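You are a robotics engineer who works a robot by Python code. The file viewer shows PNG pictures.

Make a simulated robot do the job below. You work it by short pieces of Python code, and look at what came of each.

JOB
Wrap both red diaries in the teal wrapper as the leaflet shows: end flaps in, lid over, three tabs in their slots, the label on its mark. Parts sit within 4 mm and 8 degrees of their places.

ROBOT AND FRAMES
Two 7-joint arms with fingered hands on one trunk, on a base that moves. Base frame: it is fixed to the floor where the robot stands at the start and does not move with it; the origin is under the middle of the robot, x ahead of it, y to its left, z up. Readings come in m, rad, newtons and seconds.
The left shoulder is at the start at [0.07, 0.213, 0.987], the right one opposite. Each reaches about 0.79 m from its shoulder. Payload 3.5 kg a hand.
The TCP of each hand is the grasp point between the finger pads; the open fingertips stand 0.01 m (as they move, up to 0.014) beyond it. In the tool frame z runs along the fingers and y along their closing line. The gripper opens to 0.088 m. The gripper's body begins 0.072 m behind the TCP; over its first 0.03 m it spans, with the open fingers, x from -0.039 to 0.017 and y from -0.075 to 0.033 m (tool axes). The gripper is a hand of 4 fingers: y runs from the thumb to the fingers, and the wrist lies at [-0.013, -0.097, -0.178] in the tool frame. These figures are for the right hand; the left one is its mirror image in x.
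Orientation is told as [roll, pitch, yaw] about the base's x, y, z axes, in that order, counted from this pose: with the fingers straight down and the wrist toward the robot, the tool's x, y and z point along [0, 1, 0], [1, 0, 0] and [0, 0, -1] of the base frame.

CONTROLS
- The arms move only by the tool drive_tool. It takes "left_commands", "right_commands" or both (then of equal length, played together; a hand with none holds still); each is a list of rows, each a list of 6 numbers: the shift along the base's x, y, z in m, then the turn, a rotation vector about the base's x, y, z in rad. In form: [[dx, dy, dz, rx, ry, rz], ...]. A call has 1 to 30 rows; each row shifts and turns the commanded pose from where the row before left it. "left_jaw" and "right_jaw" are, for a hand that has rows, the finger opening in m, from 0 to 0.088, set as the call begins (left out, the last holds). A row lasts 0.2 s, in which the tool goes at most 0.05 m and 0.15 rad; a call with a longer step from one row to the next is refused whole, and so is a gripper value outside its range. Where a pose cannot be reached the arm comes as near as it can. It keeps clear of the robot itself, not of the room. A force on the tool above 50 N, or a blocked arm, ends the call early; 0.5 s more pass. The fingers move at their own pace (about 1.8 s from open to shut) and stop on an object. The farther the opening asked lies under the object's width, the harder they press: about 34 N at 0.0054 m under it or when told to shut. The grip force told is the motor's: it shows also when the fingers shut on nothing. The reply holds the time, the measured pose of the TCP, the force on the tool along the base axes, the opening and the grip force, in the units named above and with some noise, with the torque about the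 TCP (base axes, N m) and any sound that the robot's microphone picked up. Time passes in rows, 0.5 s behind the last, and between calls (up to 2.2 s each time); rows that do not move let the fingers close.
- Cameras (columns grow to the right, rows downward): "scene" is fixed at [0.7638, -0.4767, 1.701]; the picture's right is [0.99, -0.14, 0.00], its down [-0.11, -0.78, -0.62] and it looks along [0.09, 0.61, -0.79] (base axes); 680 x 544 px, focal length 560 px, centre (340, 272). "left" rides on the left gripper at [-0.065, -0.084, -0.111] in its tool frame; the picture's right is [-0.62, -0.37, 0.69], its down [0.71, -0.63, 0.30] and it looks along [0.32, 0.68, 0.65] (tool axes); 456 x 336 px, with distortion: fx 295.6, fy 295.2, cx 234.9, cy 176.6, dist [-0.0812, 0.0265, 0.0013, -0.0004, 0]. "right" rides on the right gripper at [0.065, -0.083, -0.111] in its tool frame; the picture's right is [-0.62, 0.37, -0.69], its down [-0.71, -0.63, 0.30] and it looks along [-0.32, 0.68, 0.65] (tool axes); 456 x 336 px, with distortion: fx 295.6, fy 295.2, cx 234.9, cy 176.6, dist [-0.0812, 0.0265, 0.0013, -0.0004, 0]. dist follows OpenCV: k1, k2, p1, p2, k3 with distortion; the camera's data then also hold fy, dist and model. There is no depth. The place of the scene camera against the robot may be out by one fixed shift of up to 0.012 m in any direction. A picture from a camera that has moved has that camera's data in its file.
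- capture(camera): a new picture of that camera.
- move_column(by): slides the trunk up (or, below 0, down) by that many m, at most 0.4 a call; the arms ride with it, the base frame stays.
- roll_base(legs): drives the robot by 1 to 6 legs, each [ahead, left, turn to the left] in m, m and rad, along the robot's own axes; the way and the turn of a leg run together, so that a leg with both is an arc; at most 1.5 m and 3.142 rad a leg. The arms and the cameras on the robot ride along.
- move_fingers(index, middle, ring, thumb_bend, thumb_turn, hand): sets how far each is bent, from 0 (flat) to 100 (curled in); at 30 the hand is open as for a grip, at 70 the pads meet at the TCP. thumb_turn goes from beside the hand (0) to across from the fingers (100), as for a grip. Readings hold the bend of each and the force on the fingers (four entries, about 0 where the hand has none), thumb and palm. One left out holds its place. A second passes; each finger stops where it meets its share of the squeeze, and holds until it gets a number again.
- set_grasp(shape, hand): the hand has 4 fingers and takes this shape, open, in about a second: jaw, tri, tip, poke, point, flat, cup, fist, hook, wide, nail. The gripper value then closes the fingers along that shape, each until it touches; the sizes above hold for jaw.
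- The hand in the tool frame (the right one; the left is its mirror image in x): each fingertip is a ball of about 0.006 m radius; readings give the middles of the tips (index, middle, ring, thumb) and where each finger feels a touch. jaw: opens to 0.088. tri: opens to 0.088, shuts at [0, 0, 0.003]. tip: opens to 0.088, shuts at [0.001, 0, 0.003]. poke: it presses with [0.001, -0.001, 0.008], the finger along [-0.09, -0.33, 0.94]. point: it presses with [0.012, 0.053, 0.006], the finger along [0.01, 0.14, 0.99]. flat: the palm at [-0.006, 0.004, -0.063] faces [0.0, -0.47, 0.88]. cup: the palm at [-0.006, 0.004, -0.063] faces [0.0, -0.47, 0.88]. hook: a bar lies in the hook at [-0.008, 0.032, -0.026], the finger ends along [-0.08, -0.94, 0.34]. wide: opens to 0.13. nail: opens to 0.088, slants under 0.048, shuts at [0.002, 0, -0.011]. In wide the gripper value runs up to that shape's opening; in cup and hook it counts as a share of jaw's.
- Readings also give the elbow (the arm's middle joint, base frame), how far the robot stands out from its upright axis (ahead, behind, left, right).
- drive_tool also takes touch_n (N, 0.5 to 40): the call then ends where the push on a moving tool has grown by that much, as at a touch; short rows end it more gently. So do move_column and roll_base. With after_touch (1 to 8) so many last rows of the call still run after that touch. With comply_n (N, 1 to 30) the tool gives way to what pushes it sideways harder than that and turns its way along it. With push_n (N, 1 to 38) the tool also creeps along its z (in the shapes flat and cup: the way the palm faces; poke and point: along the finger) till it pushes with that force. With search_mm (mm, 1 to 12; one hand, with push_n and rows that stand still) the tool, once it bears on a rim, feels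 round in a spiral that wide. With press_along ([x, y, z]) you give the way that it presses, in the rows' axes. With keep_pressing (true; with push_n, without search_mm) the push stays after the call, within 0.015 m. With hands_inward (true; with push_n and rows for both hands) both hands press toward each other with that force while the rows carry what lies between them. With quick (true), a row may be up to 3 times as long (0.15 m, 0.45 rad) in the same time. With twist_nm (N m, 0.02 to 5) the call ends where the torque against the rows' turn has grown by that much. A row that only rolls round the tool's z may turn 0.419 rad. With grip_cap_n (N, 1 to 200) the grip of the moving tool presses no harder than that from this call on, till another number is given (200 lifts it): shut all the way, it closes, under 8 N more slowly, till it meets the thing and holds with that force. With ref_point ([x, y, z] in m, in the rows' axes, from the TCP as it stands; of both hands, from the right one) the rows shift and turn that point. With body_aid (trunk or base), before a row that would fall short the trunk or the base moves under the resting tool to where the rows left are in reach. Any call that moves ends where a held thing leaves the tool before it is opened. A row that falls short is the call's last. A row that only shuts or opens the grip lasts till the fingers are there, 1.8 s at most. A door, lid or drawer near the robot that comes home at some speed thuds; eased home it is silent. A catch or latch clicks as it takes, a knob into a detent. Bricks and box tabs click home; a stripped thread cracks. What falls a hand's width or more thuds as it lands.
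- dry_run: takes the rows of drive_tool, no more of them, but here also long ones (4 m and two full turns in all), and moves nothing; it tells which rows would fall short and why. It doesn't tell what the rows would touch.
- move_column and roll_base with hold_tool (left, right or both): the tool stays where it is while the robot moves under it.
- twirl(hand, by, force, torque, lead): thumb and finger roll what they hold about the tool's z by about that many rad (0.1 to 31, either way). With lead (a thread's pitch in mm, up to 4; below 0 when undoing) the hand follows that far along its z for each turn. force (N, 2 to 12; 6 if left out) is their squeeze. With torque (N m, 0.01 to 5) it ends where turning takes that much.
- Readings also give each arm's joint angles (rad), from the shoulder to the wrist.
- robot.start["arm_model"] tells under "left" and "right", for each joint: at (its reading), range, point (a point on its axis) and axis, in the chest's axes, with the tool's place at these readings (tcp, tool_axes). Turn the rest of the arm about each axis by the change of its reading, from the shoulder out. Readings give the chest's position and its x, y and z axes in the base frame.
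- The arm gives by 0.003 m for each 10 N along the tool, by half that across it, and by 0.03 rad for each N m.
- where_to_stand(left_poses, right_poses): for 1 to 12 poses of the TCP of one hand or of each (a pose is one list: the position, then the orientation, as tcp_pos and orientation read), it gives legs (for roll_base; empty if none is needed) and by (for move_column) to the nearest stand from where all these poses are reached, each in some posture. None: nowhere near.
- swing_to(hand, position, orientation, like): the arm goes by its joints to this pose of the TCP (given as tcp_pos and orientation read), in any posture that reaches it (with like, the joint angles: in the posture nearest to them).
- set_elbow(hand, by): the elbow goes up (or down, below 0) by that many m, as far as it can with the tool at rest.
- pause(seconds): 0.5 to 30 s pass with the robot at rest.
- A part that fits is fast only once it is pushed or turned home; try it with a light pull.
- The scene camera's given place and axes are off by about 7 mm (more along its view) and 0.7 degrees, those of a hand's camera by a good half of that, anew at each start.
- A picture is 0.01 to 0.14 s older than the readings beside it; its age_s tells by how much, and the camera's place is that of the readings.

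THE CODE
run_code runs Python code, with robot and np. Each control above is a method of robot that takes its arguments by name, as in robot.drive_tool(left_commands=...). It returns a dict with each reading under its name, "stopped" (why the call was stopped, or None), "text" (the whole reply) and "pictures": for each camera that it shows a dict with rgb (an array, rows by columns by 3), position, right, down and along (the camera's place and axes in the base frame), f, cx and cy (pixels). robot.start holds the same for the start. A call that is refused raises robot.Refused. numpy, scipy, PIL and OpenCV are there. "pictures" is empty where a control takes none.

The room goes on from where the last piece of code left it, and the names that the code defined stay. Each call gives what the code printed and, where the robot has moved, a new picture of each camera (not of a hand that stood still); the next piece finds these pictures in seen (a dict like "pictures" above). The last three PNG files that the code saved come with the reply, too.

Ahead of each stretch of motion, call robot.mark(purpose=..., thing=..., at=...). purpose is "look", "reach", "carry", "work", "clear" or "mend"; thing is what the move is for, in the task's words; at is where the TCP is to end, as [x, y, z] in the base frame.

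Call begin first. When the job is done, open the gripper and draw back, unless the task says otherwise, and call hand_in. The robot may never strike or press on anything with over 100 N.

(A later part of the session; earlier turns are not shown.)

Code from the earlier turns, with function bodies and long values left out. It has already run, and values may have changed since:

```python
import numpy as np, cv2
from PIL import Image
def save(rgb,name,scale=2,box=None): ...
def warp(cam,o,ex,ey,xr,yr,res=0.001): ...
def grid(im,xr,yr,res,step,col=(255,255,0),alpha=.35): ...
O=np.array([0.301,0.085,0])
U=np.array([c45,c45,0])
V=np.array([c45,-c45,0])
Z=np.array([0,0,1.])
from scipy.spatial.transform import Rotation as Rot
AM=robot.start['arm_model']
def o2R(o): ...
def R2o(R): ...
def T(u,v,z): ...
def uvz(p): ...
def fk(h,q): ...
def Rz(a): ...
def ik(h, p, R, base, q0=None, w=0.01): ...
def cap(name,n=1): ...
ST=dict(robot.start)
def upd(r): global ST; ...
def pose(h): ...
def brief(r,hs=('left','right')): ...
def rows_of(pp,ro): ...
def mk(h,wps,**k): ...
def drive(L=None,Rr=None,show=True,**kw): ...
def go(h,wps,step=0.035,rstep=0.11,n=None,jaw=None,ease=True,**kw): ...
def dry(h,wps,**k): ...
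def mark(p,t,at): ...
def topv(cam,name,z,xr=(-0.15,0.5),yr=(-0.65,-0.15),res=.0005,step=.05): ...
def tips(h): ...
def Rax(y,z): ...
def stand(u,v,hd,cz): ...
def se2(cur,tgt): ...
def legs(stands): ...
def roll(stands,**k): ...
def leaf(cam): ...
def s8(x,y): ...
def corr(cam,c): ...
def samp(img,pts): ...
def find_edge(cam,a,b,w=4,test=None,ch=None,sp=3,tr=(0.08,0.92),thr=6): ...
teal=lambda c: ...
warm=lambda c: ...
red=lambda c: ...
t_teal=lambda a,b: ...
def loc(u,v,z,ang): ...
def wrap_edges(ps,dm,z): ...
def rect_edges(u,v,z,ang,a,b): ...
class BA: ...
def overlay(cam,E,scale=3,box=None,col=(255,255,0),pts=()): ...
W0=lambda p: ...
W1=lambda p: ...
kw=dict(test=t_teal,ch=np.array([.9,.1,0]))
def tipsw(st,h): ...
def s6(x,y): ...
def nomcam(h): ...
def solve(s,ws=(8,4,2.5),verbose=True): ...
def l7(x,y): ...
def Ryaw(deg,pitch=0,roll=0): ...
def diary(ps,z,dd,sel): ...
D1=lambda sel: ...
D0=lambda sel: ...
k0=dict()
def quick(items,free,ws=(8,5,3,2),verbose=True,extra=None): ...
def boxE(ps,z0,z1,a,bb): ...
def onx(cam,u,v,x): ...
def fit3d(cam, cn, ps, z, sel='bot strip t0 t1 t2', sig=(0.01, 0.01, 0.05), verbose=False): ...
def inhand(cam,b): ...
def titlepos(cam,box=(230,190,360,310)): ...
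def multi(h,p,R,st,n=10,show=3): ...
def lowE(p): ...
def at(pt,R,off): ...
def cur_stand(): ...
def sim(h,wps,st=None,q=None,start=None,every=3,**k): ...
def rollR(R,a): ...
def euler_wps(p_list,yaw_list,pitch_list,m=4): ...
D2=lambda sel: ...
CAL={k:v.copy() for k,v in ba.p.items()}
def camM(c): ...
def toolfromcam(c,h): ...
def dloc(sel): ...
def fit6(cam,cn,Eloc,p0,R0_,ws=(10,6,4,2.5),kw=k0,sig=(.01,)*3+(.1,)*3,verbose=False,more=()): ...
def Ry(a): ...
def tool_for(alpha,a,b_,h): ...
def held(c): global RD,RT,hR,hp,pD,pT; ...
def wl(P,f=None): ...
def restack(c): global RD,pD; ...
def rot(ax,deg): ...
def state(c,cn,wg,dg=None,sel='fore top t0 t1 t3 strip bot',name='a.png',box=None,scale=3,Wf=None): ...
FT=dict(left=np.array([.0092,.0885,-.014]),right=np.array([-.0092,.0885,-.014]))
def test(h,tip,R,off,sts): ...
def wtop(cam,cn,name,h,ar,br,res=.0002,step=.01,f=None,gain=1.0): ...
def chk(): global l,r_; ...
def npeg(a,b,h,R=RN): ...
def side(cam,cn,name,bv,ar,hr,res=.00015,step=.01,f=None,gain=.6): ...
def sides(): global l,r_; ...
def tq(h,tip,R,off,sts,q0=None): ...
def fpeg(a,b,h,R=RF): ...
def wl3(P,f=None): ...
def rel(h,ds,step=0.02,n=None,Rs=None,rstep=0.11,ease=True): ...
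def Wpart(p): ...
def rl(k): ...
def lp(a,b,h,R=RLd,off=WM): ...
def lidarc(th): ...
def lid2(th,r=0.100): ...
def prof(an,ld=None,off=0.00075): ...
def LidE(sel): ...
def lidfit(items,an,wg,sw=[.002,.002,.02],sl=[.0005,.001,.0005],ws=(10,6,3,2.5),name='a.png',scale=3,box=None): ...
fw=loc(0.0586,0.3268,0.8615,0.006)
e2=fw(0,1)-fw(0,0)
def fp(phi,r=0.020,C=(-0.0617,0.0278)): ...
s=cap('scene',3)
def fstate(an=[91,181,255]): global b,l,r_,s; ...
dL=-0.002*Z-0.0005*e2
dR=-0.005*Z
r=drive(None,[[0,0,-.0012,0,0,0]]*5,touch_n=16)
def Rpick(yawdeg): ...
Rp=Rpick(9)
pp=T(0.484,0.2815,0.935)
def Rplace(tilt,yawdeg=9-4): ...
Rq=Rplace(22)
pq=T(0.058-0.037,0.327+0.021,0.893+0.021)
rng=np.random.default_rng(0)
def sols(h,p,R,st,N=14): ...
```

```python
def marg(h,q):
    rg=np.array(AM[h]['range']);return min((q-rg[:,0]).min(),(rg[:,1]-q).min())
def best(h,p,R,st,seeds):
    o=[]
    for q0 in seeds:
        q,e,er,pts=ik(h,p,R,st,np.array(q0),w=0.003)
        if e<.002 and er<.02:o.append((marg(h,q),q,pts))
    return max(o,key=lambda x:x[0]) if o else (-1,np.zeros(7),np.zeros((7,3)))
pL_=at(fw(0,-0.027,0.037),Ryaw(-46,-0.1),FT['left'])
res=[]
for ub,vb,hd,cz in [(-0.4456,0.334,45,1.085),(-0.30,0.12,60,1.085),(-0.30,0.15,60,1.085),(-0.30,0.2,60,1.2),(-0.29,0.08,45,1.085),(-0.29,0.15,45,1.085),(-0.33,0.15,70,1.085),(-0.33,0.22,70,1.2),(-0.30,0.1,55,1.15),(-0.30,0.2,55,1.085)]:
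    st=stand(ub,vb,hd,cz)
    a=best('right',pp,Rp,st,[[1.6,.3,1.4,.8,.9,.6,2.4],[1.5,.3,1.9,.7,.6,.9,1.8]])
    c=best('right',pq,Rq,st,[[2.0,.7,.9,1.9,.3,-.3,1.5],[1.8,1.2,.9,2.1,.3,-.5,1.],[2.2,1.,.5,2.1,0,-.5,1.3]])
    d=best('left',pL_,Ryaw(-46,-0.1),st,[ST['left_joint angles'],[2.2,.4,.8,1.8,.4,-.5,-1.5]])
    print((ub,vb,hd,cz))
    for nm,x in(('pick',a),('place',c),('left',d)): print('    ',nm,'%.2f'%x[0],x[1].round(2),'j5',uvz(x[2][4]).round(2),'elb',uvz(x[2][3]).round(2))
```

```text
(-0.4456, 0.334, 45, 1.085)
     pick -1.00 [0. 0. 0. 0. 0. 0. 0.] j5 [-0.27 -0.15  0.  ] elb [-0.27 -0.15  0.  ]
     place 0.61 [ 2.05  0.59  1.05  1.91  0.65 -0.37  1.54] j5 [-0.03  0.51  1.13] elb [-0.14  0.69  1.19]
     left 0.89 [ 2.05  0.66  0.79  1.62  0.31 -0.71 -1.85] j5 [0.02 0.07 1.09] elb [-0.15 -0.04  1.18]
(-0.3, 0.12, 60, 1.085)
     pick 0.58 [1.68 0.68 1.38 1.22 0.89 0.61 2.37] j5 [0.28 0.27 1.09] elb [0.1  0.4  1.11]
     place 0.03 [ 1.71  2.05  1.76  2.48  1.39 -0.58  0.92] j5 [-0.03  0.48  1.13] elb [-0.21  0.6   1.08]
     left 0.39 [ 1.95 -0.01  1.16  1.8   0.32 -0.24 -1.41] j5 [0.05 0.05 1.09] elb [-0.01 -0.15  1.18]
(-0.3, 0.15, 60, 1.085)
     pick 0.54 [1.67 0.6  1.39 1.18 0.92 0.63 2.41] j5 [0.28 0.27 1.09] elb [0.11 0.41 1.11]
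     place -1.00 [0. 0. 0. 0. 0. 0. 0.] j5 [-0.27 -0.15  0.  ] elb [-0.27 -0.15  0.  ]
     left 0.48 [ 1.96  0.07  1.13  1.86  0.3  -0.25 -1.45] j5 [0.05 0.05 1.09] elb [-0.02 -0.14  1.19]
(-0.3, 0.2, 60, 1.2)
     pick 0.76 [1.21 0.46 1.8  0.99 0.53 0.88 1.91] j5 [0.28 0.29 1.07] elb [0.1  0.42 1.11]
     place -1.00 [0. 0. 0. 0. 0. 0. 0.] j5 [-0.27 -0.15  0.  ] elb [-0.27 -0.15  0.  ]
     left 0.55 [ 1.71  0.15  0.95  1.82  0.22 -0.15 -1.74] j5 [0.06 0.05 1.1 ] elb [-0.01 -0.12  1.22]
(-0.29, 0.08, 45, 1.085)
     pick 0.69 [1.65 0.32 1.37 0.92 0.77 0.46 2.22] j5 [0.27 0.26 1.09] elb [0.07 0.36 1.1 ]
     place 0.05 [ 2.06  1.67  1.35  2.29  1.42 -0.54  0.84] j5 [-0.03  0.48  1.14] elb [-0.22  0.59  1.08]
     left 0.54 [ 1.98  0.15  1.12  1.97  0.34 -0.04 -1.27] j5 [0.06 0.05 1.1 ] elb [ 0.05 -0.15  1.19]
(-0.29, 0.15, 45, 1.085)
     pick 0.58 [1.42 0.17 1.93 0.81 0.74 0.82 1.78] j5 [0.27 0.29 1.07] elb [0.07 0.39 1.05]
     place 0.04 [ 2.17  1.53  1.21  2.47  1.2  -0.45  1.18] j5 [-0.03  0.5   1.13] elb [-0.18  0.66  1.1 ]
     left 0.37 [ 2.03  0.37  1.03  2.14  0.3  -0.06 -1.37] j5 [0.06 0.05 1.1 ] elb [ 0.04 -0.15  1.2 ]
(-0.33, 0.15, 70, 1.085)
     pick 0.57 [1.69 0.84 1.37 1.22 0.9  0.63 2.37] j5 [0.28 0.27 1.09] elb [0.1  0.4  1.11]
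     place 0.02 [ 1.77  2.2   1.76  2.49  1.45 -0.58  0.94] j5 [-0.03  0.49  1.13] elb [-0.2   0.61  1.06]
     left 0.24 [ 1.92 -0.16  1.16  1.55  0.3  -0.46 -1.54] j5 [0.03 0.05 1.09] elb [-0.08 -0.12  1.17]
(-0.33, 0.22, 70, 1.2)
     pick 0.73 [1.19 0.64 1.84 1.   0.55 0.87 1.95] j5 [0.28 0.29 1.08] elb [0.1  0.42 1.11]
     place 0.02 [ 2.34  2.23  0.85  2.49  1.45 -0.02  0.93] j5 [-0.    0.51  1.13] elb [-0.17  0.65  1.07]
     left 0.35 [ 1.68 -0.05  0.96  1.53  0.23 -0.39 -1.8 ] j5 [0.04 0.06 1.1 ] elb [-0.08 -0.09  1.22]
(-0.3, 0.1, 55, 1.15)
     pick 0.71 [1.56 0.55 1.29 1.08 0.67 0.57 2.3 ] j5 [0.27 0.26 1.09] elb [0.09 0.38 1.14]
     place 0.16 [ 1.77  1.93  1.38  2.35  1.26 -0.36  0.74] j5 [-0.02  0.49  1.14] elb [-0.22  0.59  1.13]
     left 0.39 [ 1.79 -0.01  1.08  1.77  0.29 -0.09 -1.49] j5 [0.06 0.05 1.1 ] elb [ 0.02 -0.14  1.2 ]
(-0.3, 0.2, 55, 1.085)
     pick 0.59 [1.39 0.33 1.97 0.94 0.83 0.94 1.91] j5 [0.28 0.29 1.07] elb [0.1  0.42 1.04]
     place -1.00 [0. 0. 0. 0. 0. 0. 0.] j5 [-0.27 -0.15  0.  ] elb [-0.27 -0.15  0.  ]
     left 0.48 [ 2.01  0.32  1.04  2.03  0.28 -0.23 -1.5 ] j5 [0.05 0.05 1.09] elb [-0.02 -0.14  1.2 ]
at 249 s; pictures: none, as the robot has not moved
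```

```python
SP=(-0.32,0.31,70)
stP=stand(*SP,1.088);st0=cur_stand()
def to_cur(p,R,stA,stB):  # pose given with the robot at stA -> same arm posture with the robot at stB
    Rr=Rz(stB[2]-stA[2]);return np.array([stB[0],stB[1],0])+Rr@(p-np.array([stA[0],stA[1],0])),Rr@R
pmid=T(0.315,0.31,1.01)
pA,RA=to_cur(pmid,Rp,stP,st0);print(uvz(pA))
qA,e,er,pts=ik('right',pA,RA,st0,np.array([1.9,.8,1.2,1.7,.8,.2,2.2]),w=0.003);print(qA.round(2),e,er,uvz(pts).round(2))
p1,R1=pose('right');p1=p1+0.012*e2+0.05*Z
q1,e,er,_=ik('right',p1,R1,st0,np.array(ST['right_joint angles']))
def fkw(h,q,st):
    a,b_,pts=fk(h,q);Rb=Rz(st[2]);tb=np.array([st[0],st[1],st[3]]);return Rb@a+tb,Rb@b_,pts@Rb.T+tb
HP=np.array([[0,.03,0],[0,-.03,0],[-.03,.03,0],[0.065,-.083,-.111],[-.039,.033,-.07],[.017,-.075,-.07]])
W=[]
for t in np.linspace(0,1,13)[1:]:
    u=1-(1-t)**1.6;q=q1+(qA-q1)*np.r_[[u]*6,t]
    p,R,pts=fkw('right',q,st0);W.append((p,R));print(round(t,2),uvz(p).round(3),'low',(p+HP@R.T)[:,2].min().round(3),'j6',uvz(pts[5]).round(2),'cam',uvz(p+R@HP[3]).round(2))
```

```text
[0.1347 0.6016 1.01  ]
[1.98 0.79 1.41 1.93 1.45 0.53 2.98] 0.010270088473062293 0.3021497927161978 [[-0.37  0.48  1.09]
 [-0.37  0.55  1.09]
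 [-0.32  0.61  1.11]
 [-0.16  0.74  1.17]
 [-0.04  0.55  1.19]
 [-0.02  0.55  1.12]
 [ 0.02  0.56  1.08]]
0.08 [0.059 0.37  0.928] low 0.924 j6 [0.06 0.49 1.09] cam [-0.02  0.44  1.04]
0.17 [0.065 0.38  0.925] low 0.913 j6 [0.05 0.5  1.09] cam [-0.01  0.42  1.06]
0.25 [0.076 0.393 0.925] low 0.907 j6 [0.04 0.5  1.09] cam [0.02 0.41 1.07]
0.33 [0.089 0.41  0.928] low 0.905 j6 [0.03 0.51 1.1 ] cam [0.04 0.41 1.07]
0.42 [0.105 0.431 0.933] low 0.907 j6 [0.02 0.51 1.1 ] cam [0.07 0.42 1.08]
0.5 [0.12  0.455 0.943] low 0.913 j6 [0.01 0.52 1.1 ] cam [0.09 0.45 1.09]
0.58 [0.134 0.483 0.955] low 0.921 j6 [0.01 0.53 1.11] cam [0.1  0.49 1.1 ]
0.67 [0.144 0.513 0.969] low 0.933 j6 [0.   0.53 1.11] cam [0.1  0.53 1.12]
0.75 [0.15  0.542 0.984] low 0.945 j6 [-0.01  0.54  1.11] cam [0.09 0.57 1.12]
0.83 [0.151 0.569 0.998] low 0.959 j6 [-0.01  0.54  1.12] cam [0.07 0.6  1.12]
0.92 [0.148 0.592 1.008] low 0.971 j6 [-0.01  0.55  1.12] cam [0.05 0.63 1.12]
1.0 [0.143 0.608 1.01 ] low 0.98 j6 [-0.02  0.55  1.12] cam [0.02 0.64 1.1 ]
at 249 s; pictures: none, as the robot has not moved
```

```python
qP,e,er,pts=ik('right',pp,Rp,stP,np.array([1.6,.3,1.5,.8,.9,.6,2.3]),w=0.003);print('pick',qP.round(2),e,er,uvz(pts[3:]).round(2))
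ppre=pp-0.05*Rp[:,2]
qPre,e,er,pts=ik('right',ppre,Rp,stP,qP,w=0.003);print('pre',qPre.round(2),e,er)
for qA in ([2.0,0.8,1.3,1.5,0.8,0.1,2.0],[2.0,0.9,1.3,1.55,0.8,0.1,2.2],[1.95,0.85,1.35,1.45,0.9,0.2,2.3]):
    qA=np.array(qA);print(qA)
    for t in(0,.5,1):
        st=tuple(np.array(st0)*(1-t)+np.array(stP)*t);p,R,pts=fkw('right',qA,st)
        print('   ',t,'tcp',uvz(p).round(3),'z',uvz(O+R[:,2]).round(2),'y',uvz(O+R[:,1]).round(2),'j6',uvz(pts[5]).round(2),'elb',uvz(pts[3]).round(2))
```

```text
pick [1.6  0.36 1.51 0.83 1.   0.72 2.43] 1.8713368320569166e-07 1.6327807703310097e-06 [[0.12 0.42 1.1 ]
 [0.28 0.27 1.09]
 [0.31 0.24 1.03]
 [0.35 0.25 1.  ]]
pre [1.6  0.43 1.56 1.11 1.23 0.85 2.69] 4.2903647576534864e-07 3.3446244208033517e-06
[2.  0.8 1.3 1.5 0.8 0.1 2. ]
    0 tcp [0.25  0.564 1.055] z [ 0.96 -0.29 -0.01] y [-0.    0.02 -1.  ] j6 [0.08 0.6  1.15] elb [-0.16  0.74  1.18]
    0.5 tcp [0.344 0.397 1.055] z [ 0.87 -0.49 -0.01] y [ 0.    0.02 -1.  ] j6 [0.18 0.47 1.15] elb [-0.02  0.66  1.18]
    1 tcp [0.404 0.227 1.055] z [ 0.74 -0.67 -0.01] y [ 0.01  0.02 -1.  ] j6 [0.26 0.33 1.15] elb [0.1  0.56 1.18]
[2.   0.9  1.3  1.55 0.8  0.1  2.2 ]
    0 tcp [0.238 0.606 1.045] z [ 0.99 -0.13 -0.02] y [-0.04 -0.16 -0.99] j6 [0.06 0.63 1.15] elb [-0.18  0.76  1.17]
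    0.5 tcp [0.341 0.441 1.045] z [ 0.94 -0.35 -0.02] y [-0.07 -0.15 -0.99] j6 [0.18 0.51 1.15] elb [-0.04  0.68  1.17]
    1 tcp [0.41  0.27  1.045] z [ 0.84 -0.54 -0.02] y [-0.11 -0.13 -0.99] j6 [0.26 0.37 1.15] elb [0.09 0.59 1.17]
[1.95 0.85 1.35 1.45 0.9  0.2  2.3 ]
    0 tcp [0.25  0.641 1.034] z [ 1.    0.06 -0.06] y [-0.04 -0.18 -0.98] j6 [0.08 0.64 1.14] elb [-0.17  0.75  1.16]
    0.5 tcp [0.361 0.472 1.034] z [ 0.99 -0.16 -0.06] y [-0.08 -0.17 -0.98] j6 [0.19 0.5  1.14] elb [-0.03  0.67  1.16]
    1 tcp [0.436 0.297 1.034] z [ 0.93 -0.37 -0.06] y [-0.12 -0.14 -0.98] j6 [0.28 0.36 1.14] elb [0.1  0.57 1.16]
at 249 s; pictures: none, as the robot has not moved
```

```python
Rr_,pe=rel('right',[(0,0.002,0.006),(0,0.009,0.014),(0,0.02,0.085)],n=7,ease=True)
Ll,ple=rel('left',[(0,-0.008,0.002),(-0.01,-0.03,0.05)],n=7)
mark('clear','teal wrapper',pe)
r=drive(Ll,Rr_)
qA=np.array([1.97,0.9,1.35,1.58,0.95,0.15,2.35]);pA,RA,pts=fkw('right',qA,cur_stand());print(uvz(pA),R2o(RA))
mark('reach','label',pA)
r=upd(robot.swing_to(hand='right',position=[float(x) for x in pA],orientation=[float(x) for x in R2o(RA)],like=[float(x) for x in qA]));brief(r)
s=cap('scene',6); l=cap('left',4)
save(s['rgb'],'s.png',5,(60,320,300,530)); save(l['rgb'],'l.png',3)
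```

```text
t 249.9 stopped: stopped in row 4 (right hand): the held thing left the tool; the commanded pose is now the measured one
  left uvz [0.0504 0.163  0.836 ] ori [-0.005, -0.2, -0.8] F [-0.3, 0.5, 0.7] T [-0.02, -0.03, 0.04] w 0.0307 gf 0.0 ff [0.0, 0.0, 0.0, 0.0, 0.1, 0.1] q [1.957, 0.787, 0.723, 1.583, 0.208, -0.787, -1.979]
  right uvz [0.0576 0.3567 0.8946] ori [0.002, -0.173, 2.376] F [0.1, 0.2, 0.2] T [-0.02, -0.04, 0.02] w 0.0754 gf 0.1 ff [0.1, 0.0, 0.0, 0.0, 0.3, 0.0] q [2.012, 0.501, 0.873, 1.627, 0.185, -0.607, -1.641]
  > left joints allow a turn about the tool's z of: [2.269, -5.236]
  > right joints allow a turn about the tool's z of: [2.967, -2.269]
  > stopped in row 4 (right hand): the held thing left the tool; the commanded pose is now the measured one
[0.221  0.6193 1.0192] [-1.0079  1.3325  2.9155]
t 255.0 stopped: None
  left uvz [0.0496 0.1635 0.8377] ori [-0.005, -0.202, -0.803] F [-0.6, 0.2, 0.5] T [0.0, -0.01, 0.02] w 0.0307 gf 0.1 ff [0.1, 0.0, 0.1, 0.0, 0.0, 0.1] q [1.958, 0.789, 0.723, 1.587, 0.208, -0.785, -1.979]
  right uvz [0.221  0.6202 1.0191] ori [-1.019, 1.331, 2.907] F [-0.3, 0.2, -0.7] T [0.0, -0.01, -0.02] w 0.0752 gf 0.0 ff [0.0, 0.1, 0.0, 0.1, 0.0, 0.1] q [1.979, 0.911, 1.349, 1.593, 0.951, 0.152, 2.353]
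at 255 s; pictures: scene, right, left, s.png, l.png
```

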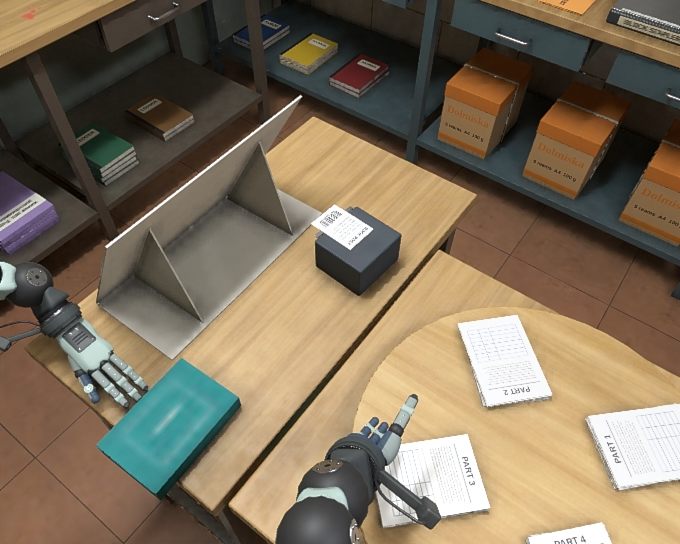

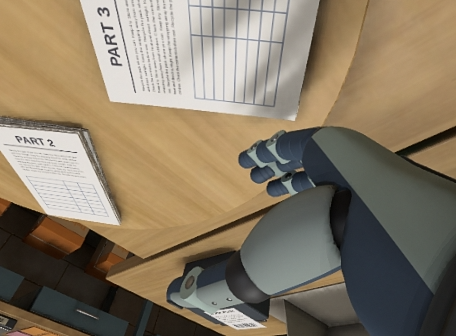

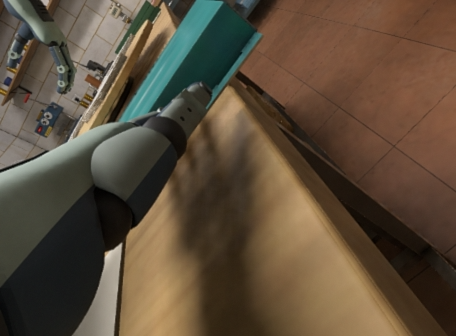

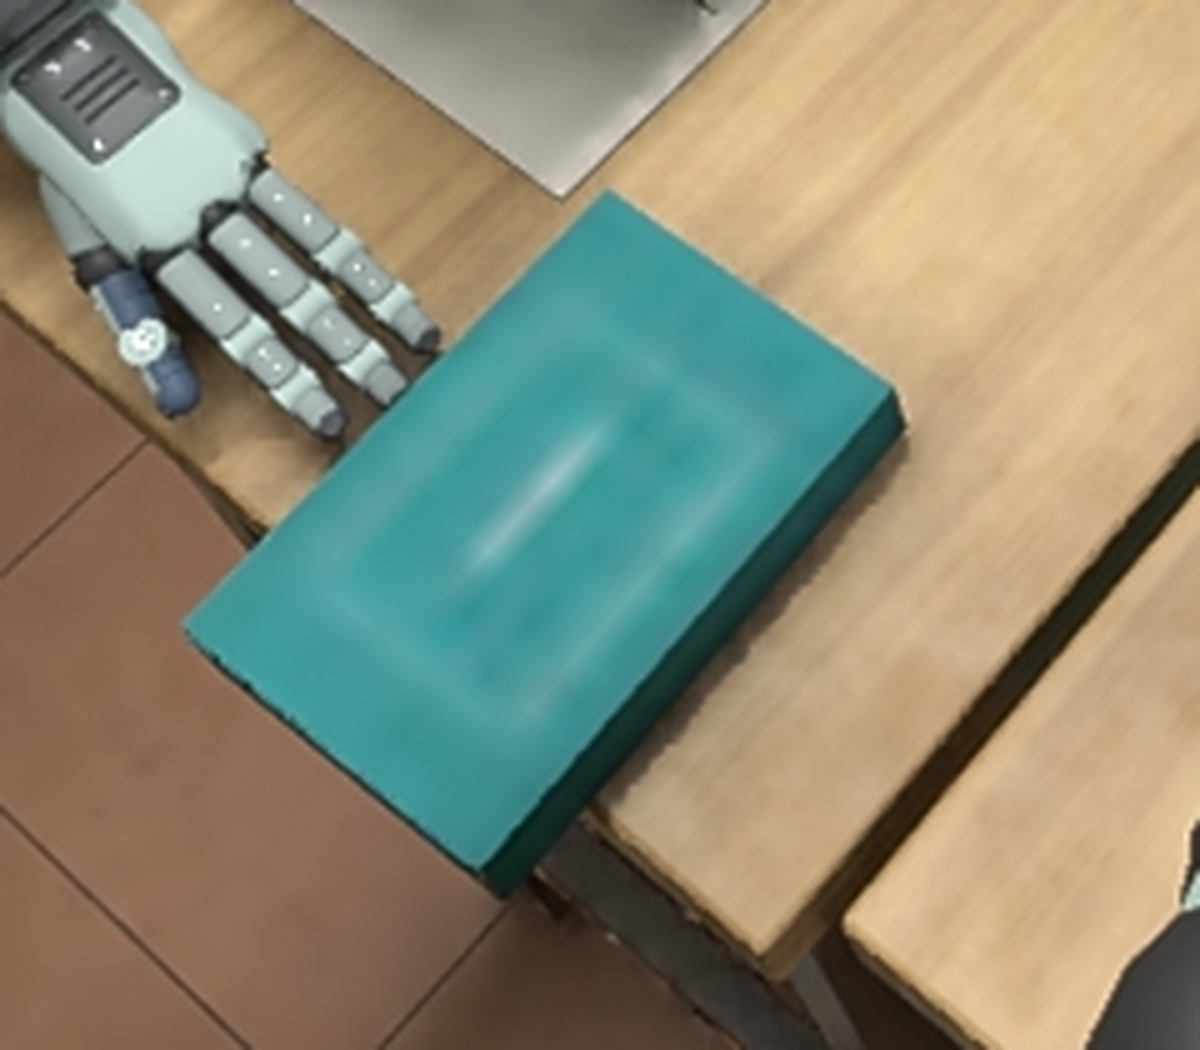

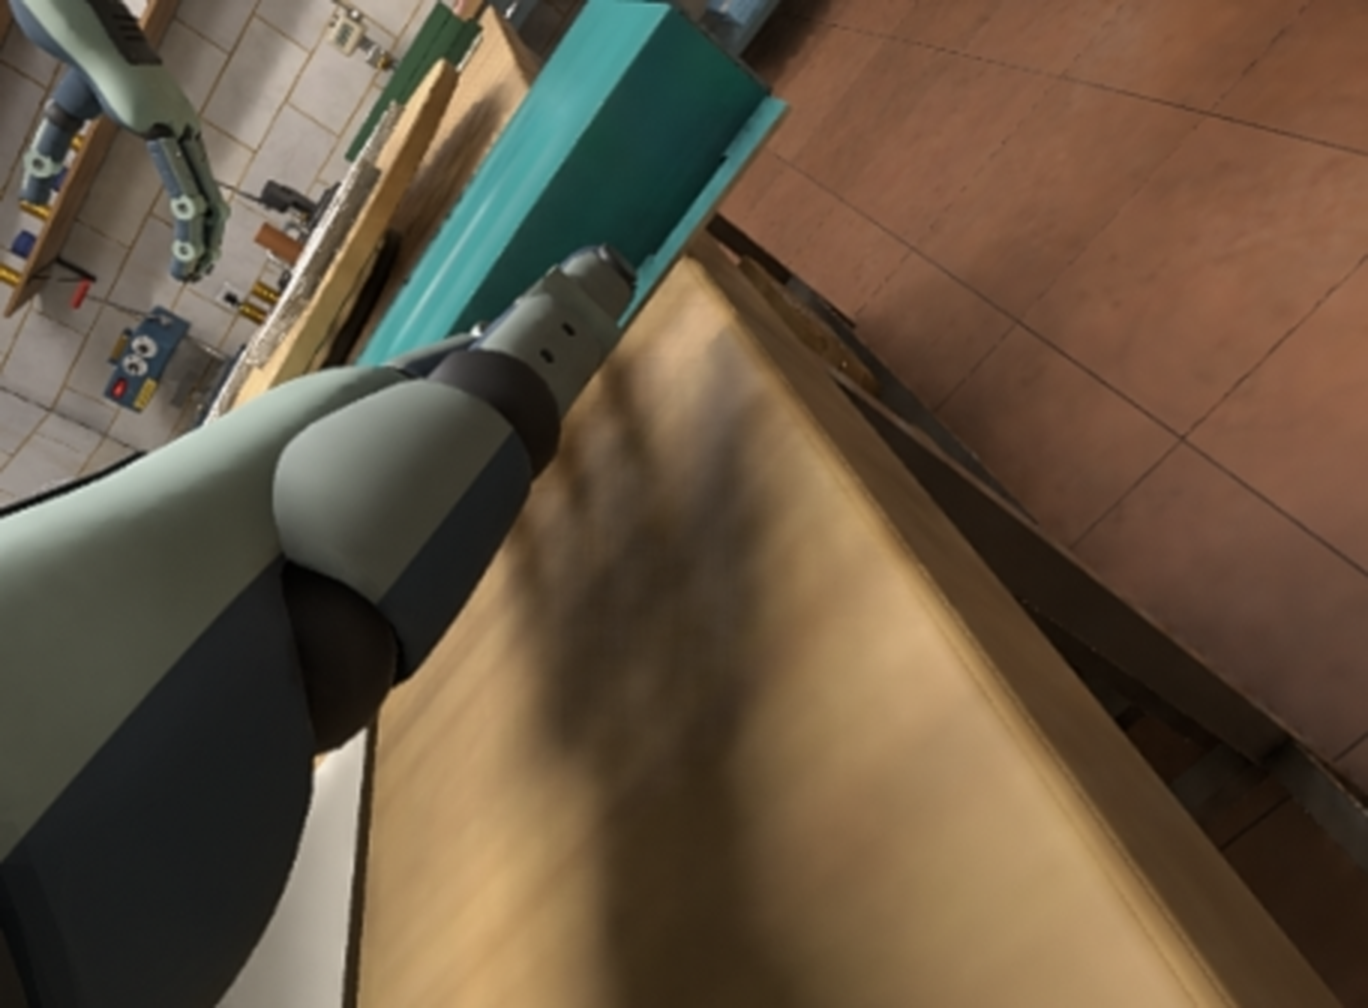

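```python
import inspect
s=cap('scene',4)
save(s['rgb'],'s.png',2)
print(uvz(pose('left')[0]),uvz(pose('right')[0]))
```

```text
[0.0496 0.1635 0.8377] [0.221  0.6202 1.0191]
at 255 s; pictures: s.png
```

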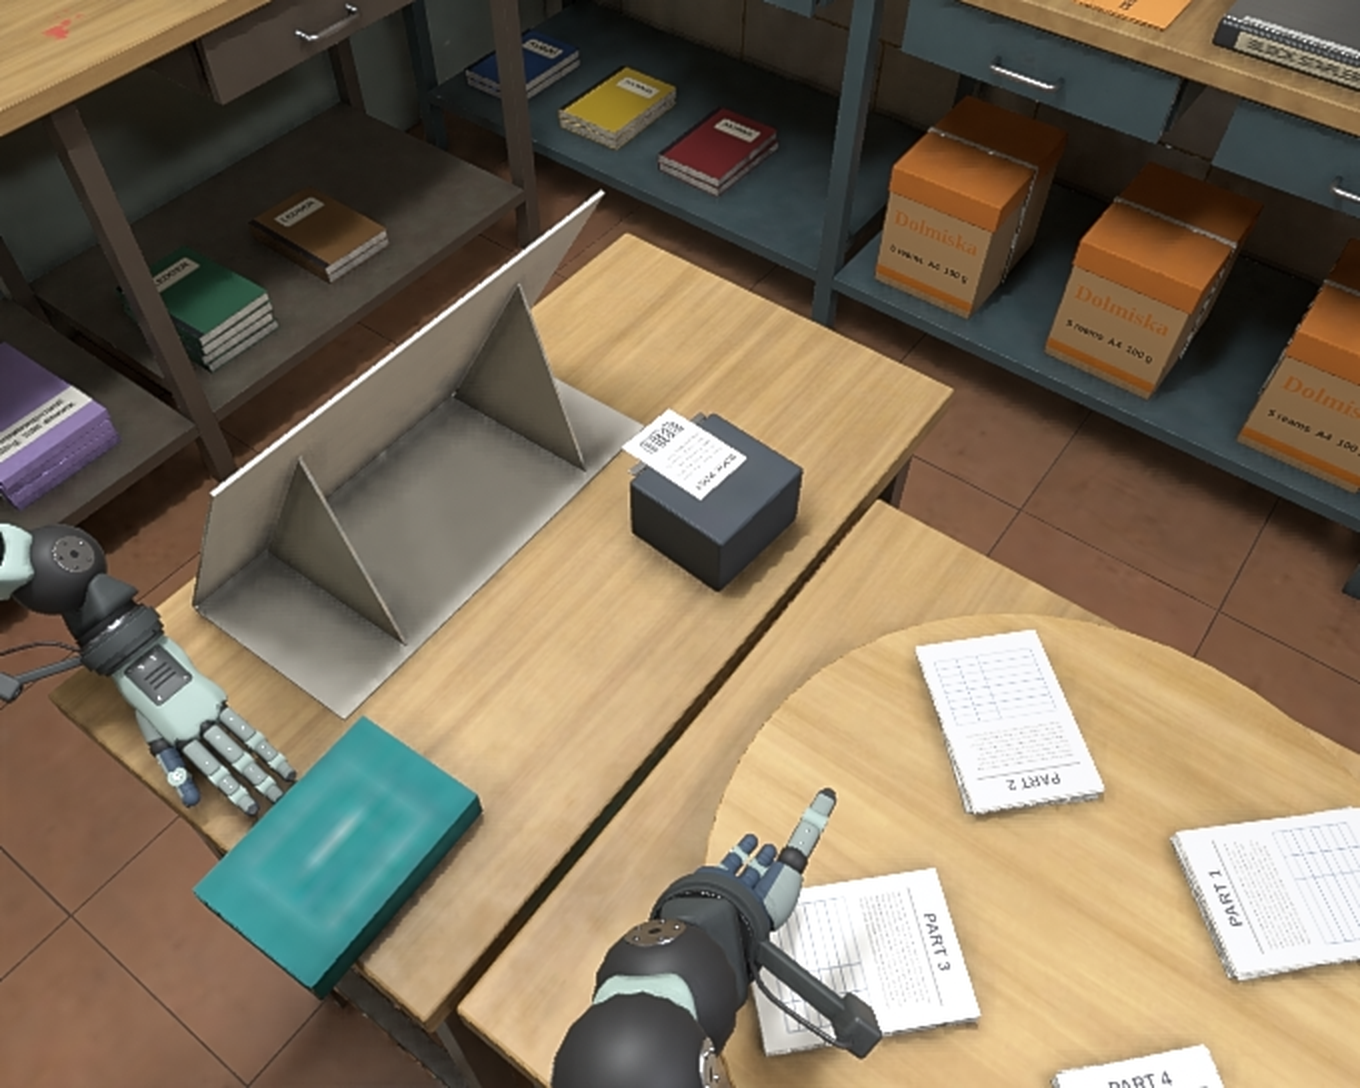

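```python
s=cap('scene',8)
a=wtop(s,'S',None,0.031,(-0.11,0.11),(-0.08,0.08),res=.0002,f=fw)
Image.fromarray(a).save('a.png')
c=corr(s,CAL['S'])
o=fw(0,0,0.031);E1=fw(1,0)-fw(0,0);E2=fw(0,1)-fw(0,0)
im=np.asarray(warp(c,o,E1,-E2,(-0.11,0.11),(-0.08,0.08),.0002)).astype(float)
g=im[...,0]
lo,hi=np.percentile(g[200:600,200:900],[1,99])
Image.fromarray(grid(np.repeat(np.clip((g-lo)/(hi-lo)*255,0,255)[...,None],3,2).astype(np.uint8),(-0.11,0.11),(-0.08,0.08),.0002,.01,alpha=.15)).save('b.png')
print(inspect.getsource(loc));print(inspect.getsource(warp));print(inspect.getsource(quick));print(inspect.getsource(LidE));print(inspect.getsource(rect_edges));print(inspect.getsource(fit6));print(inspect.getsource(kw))
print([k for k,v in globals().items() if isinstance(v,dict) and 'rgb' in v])
```

```text
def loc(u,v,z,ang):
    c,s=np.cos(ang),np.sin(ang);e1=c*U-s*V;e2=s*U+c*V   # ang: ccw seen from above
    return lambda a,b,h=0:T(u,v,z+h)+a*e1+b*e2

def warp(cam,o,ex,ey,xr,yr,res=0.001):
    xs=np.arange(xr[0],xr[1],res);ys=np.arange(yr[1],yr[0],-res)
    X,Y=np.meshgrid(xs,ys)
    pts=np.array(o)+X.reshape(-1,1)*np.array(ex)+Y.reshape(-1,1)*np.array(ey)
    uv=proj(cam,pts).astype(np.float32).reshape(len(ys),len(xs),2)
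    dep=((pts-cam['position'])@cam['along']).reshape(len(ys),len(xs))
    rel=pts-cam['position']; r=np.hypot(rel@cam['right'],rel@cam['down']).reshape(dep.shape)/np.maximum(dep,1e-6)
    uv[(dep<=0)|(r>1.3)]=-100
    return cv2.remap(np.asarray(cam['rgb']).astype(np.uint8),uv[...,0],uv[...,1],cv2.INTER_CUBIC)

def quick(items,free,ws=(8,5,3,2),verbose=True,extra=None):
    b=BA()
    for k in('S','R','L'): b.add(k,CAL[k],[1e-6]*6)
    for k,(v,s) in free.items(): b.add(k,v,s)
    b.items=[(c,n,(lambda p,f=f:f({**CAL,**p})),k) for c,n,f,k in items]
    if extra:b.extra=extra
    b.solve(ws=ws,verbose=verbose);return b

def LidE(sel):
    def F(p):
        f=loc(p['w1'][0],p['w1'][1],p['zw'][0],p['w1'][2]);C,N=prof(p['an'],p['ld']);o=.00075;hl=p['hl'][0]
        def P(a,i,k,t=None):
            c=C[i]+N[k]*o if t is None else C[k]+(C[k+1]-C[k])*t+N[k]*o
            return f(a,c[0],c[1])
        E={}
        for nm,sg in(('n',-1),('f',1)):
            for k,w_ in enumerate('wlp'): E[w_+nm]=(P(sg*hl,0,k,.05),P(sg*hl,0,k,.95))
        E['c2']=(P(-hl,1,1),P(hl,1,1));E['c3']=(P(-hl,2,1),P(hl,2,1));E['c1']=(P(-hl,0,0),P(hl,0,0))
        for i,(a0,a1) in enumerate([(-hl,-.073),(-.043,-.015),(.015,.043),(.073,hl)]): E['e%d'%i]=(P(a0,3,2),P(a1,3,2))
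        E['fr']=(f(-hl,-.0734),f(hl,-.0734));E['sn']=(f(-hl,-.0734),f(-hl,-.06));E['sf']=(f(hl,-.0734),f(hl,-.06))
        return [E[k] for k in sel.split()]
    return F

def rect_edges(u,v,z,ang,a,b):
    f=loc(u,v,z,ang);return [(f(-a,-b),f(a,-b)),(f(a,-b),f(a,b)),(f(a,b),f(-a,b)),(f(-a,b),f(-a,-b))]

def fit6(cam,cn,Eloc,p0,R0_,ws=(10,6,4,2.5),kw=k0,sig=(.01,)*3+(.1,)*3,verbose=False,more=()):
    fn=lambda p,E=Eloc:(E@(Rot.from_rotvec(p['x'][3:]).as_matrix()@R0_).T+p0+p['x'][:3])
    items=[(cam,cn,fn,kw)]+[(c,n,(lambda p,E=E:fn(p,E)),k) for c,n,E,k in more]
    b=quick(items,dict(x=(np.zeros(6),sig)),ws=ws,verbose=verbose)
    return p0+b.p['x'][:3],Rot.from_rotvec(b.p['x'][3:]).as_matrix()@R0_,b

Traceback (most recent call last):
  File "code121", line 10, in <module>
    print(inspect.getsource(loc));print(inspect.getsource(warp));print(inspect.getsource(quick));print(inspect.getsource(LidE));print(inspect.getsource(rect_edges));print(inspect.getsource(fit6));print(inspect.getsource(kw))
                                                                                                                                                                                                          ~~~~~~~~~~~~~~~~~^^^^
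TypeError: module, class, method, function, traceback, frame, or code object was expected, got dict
at 255 s; pictures: a.png, b.png
```

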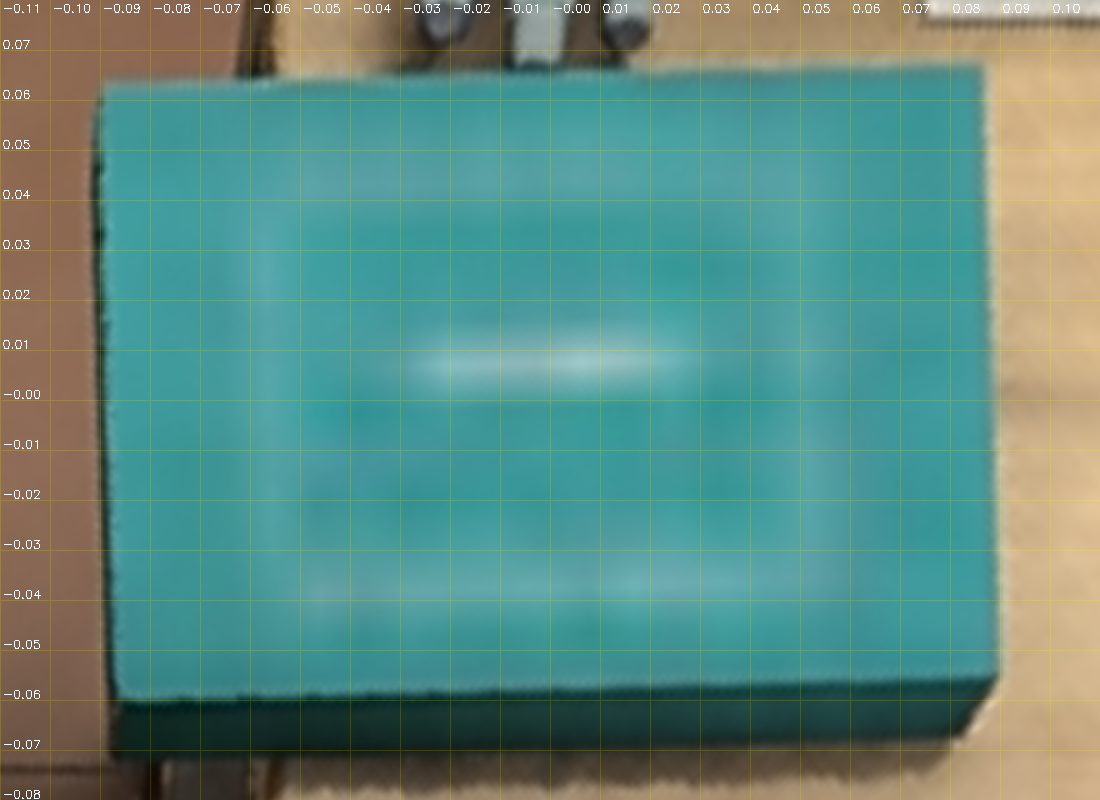

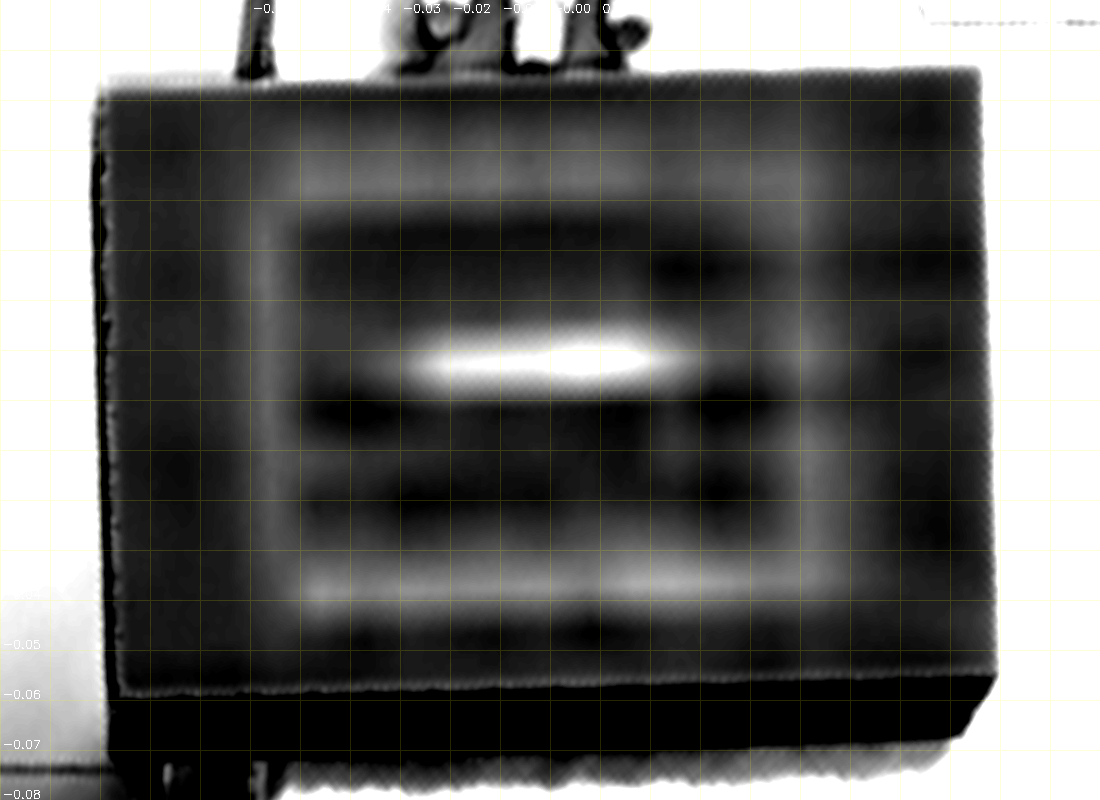

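```python
print(kw,k0)
L_=[(k,np.asarray(v['rgb']).shape,uvz(np.array(v['position'])).round(2).tolist()) for k,v in list(globals().items()) if isinstance(v,dict) and 'rgb' in v]
for x in L_: print(x)
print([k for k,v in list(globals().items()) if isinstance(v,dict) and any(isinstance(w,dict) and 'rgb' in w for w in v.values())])
import os;print(os.listdir('.'))
l=cap('left',4);r_=cap('right',4)
save(l['rgb'],'a.png',2);save(r_['rgb'],'b.png',2)
```

```text
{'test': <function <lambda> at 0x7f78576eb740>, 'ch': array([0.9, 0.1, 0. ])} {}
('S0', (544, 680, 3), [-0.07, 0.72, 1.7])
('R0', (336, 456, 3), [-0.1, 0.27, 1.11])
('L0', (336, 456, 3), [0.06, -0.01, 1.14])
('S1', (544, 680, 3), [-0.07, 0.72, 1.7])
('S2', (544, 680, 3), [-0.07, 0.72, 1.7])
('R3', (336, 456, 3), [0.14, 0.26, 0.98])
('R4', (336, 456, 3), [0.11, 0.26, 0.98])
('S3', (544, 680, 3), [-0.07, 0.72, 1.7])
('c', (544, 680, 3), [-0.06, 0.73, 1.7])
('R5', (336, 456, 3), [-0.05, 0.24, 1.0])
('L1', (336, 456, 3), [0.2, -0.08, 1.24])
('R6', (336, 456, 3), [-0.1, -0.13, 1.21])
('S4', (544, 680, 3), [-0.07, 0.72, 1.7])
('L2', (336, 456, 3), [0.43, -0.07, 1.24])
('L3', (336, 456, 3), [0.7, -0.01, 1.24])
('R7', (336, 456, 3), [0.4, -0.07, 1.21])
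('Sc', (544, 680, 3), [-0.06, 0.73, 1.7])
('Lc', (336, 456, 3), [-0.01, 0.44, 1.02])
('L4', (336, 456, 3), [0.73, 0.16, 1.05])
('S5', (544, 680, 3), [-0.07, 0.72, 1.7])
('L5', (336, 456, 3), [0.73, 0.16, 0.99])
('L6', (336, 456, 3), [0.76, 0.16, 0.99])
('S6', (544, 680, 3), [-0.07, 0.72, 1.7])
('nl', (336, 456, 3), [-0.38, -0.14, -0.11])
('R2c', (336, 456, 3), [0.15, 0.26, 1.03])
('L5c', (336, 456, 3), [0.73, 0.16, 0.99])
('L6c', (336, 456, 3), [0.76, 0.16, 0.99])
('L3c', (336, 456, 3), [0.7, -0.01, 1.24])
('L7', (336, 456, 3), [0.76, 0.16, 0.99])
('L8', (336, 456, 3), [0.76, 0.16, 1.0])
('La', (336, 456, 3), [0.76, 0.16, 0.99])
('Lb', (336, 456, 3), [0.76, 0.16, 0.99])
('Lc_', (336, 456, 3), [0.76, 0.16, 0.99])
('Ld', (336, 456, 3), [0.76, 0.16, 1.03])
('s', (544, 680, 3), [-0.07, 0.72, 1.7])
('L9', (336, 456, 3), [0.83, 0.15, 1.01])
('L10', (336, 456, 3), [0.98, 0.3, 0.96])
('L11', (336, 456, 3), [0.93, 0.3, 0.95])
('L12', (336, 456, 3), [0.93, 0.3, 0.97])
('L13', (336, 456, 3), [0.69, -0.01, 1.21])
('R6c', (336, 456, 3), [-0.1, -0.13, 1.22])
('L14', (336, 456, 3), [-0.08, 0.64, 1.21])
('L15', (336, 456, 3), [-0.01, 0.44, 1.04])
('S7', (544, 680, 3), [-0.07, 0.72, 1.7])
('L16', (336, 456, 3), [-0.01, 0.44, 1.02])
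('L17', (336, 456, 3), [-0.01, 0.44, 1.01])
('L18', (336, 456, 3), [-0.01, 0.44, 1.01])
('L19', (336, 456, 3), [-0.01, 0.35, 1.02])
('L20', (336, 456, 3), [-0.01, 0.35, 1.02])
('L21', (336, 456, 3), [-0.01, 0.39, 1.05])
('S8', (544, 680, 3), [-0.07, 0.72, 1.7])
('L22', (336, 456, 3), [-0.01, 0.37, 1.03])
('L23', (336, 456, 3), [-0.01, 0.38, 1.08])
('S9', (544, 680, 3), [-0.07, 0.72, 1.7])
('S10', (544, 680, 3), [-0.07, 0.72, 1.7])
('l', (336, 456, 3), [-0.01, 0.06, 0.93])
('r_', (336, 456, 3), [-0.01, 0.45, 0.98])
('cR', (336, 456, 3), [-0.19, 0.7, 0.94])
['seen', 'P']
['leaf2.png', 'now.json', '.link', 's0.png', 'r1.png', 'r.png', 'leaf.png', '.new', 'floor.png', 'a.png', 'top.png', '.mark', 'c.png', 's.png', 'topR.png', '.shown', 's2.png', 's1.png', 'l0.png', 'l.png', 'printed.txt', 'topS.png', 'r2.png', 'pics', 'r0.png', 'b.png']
at 255 s; pictures: a.png, b.png
```

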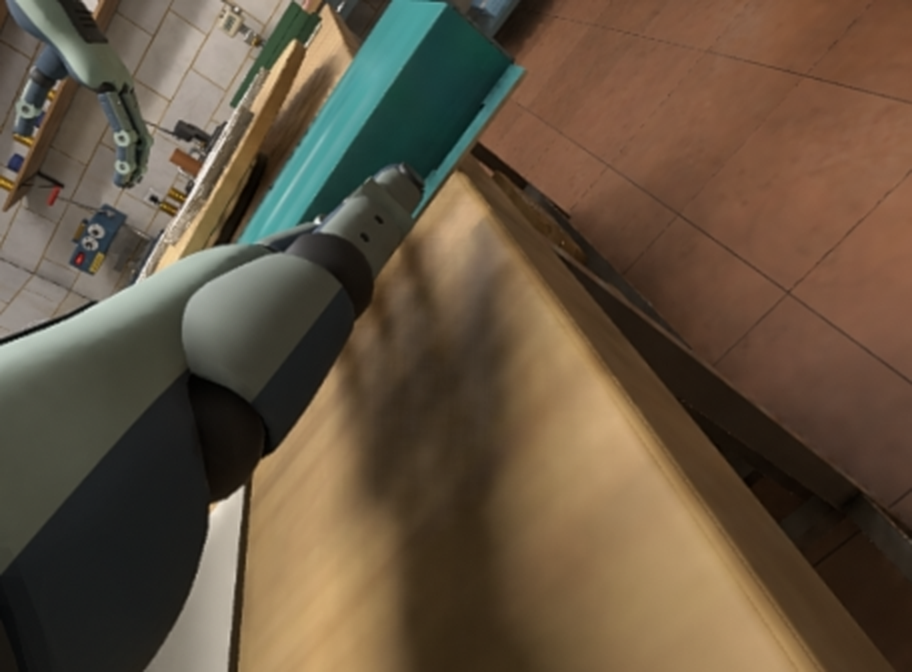

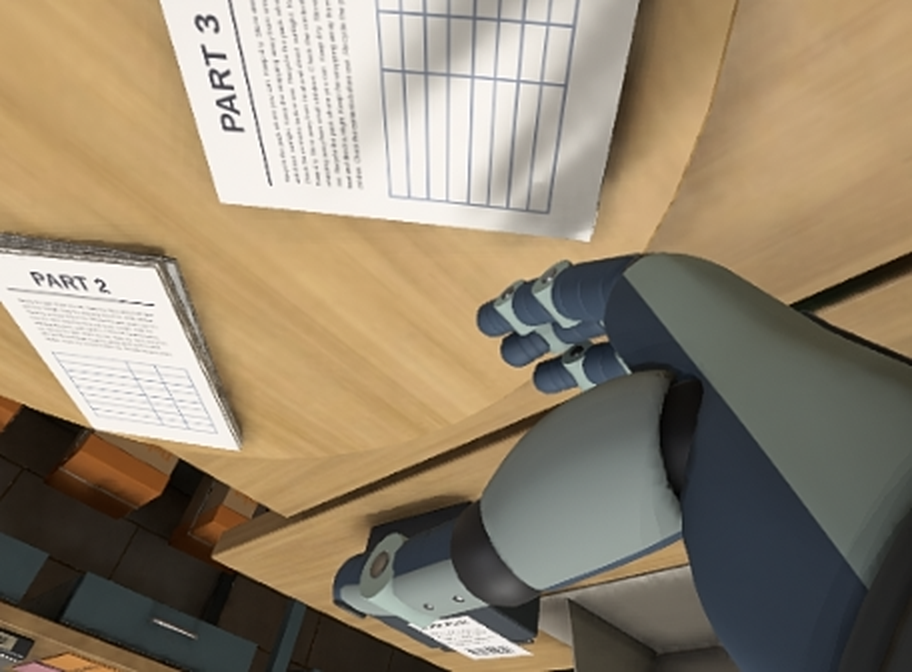

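```python
print(os.path.abspath('leaf.png'))
Image.open('leaf.png').save('a.png');Image.open('leaf2.png').save('b.png')
```

```text
/workdir/runs/start0/leaf.png
at 255 s; pictures: a.png, b.png
```

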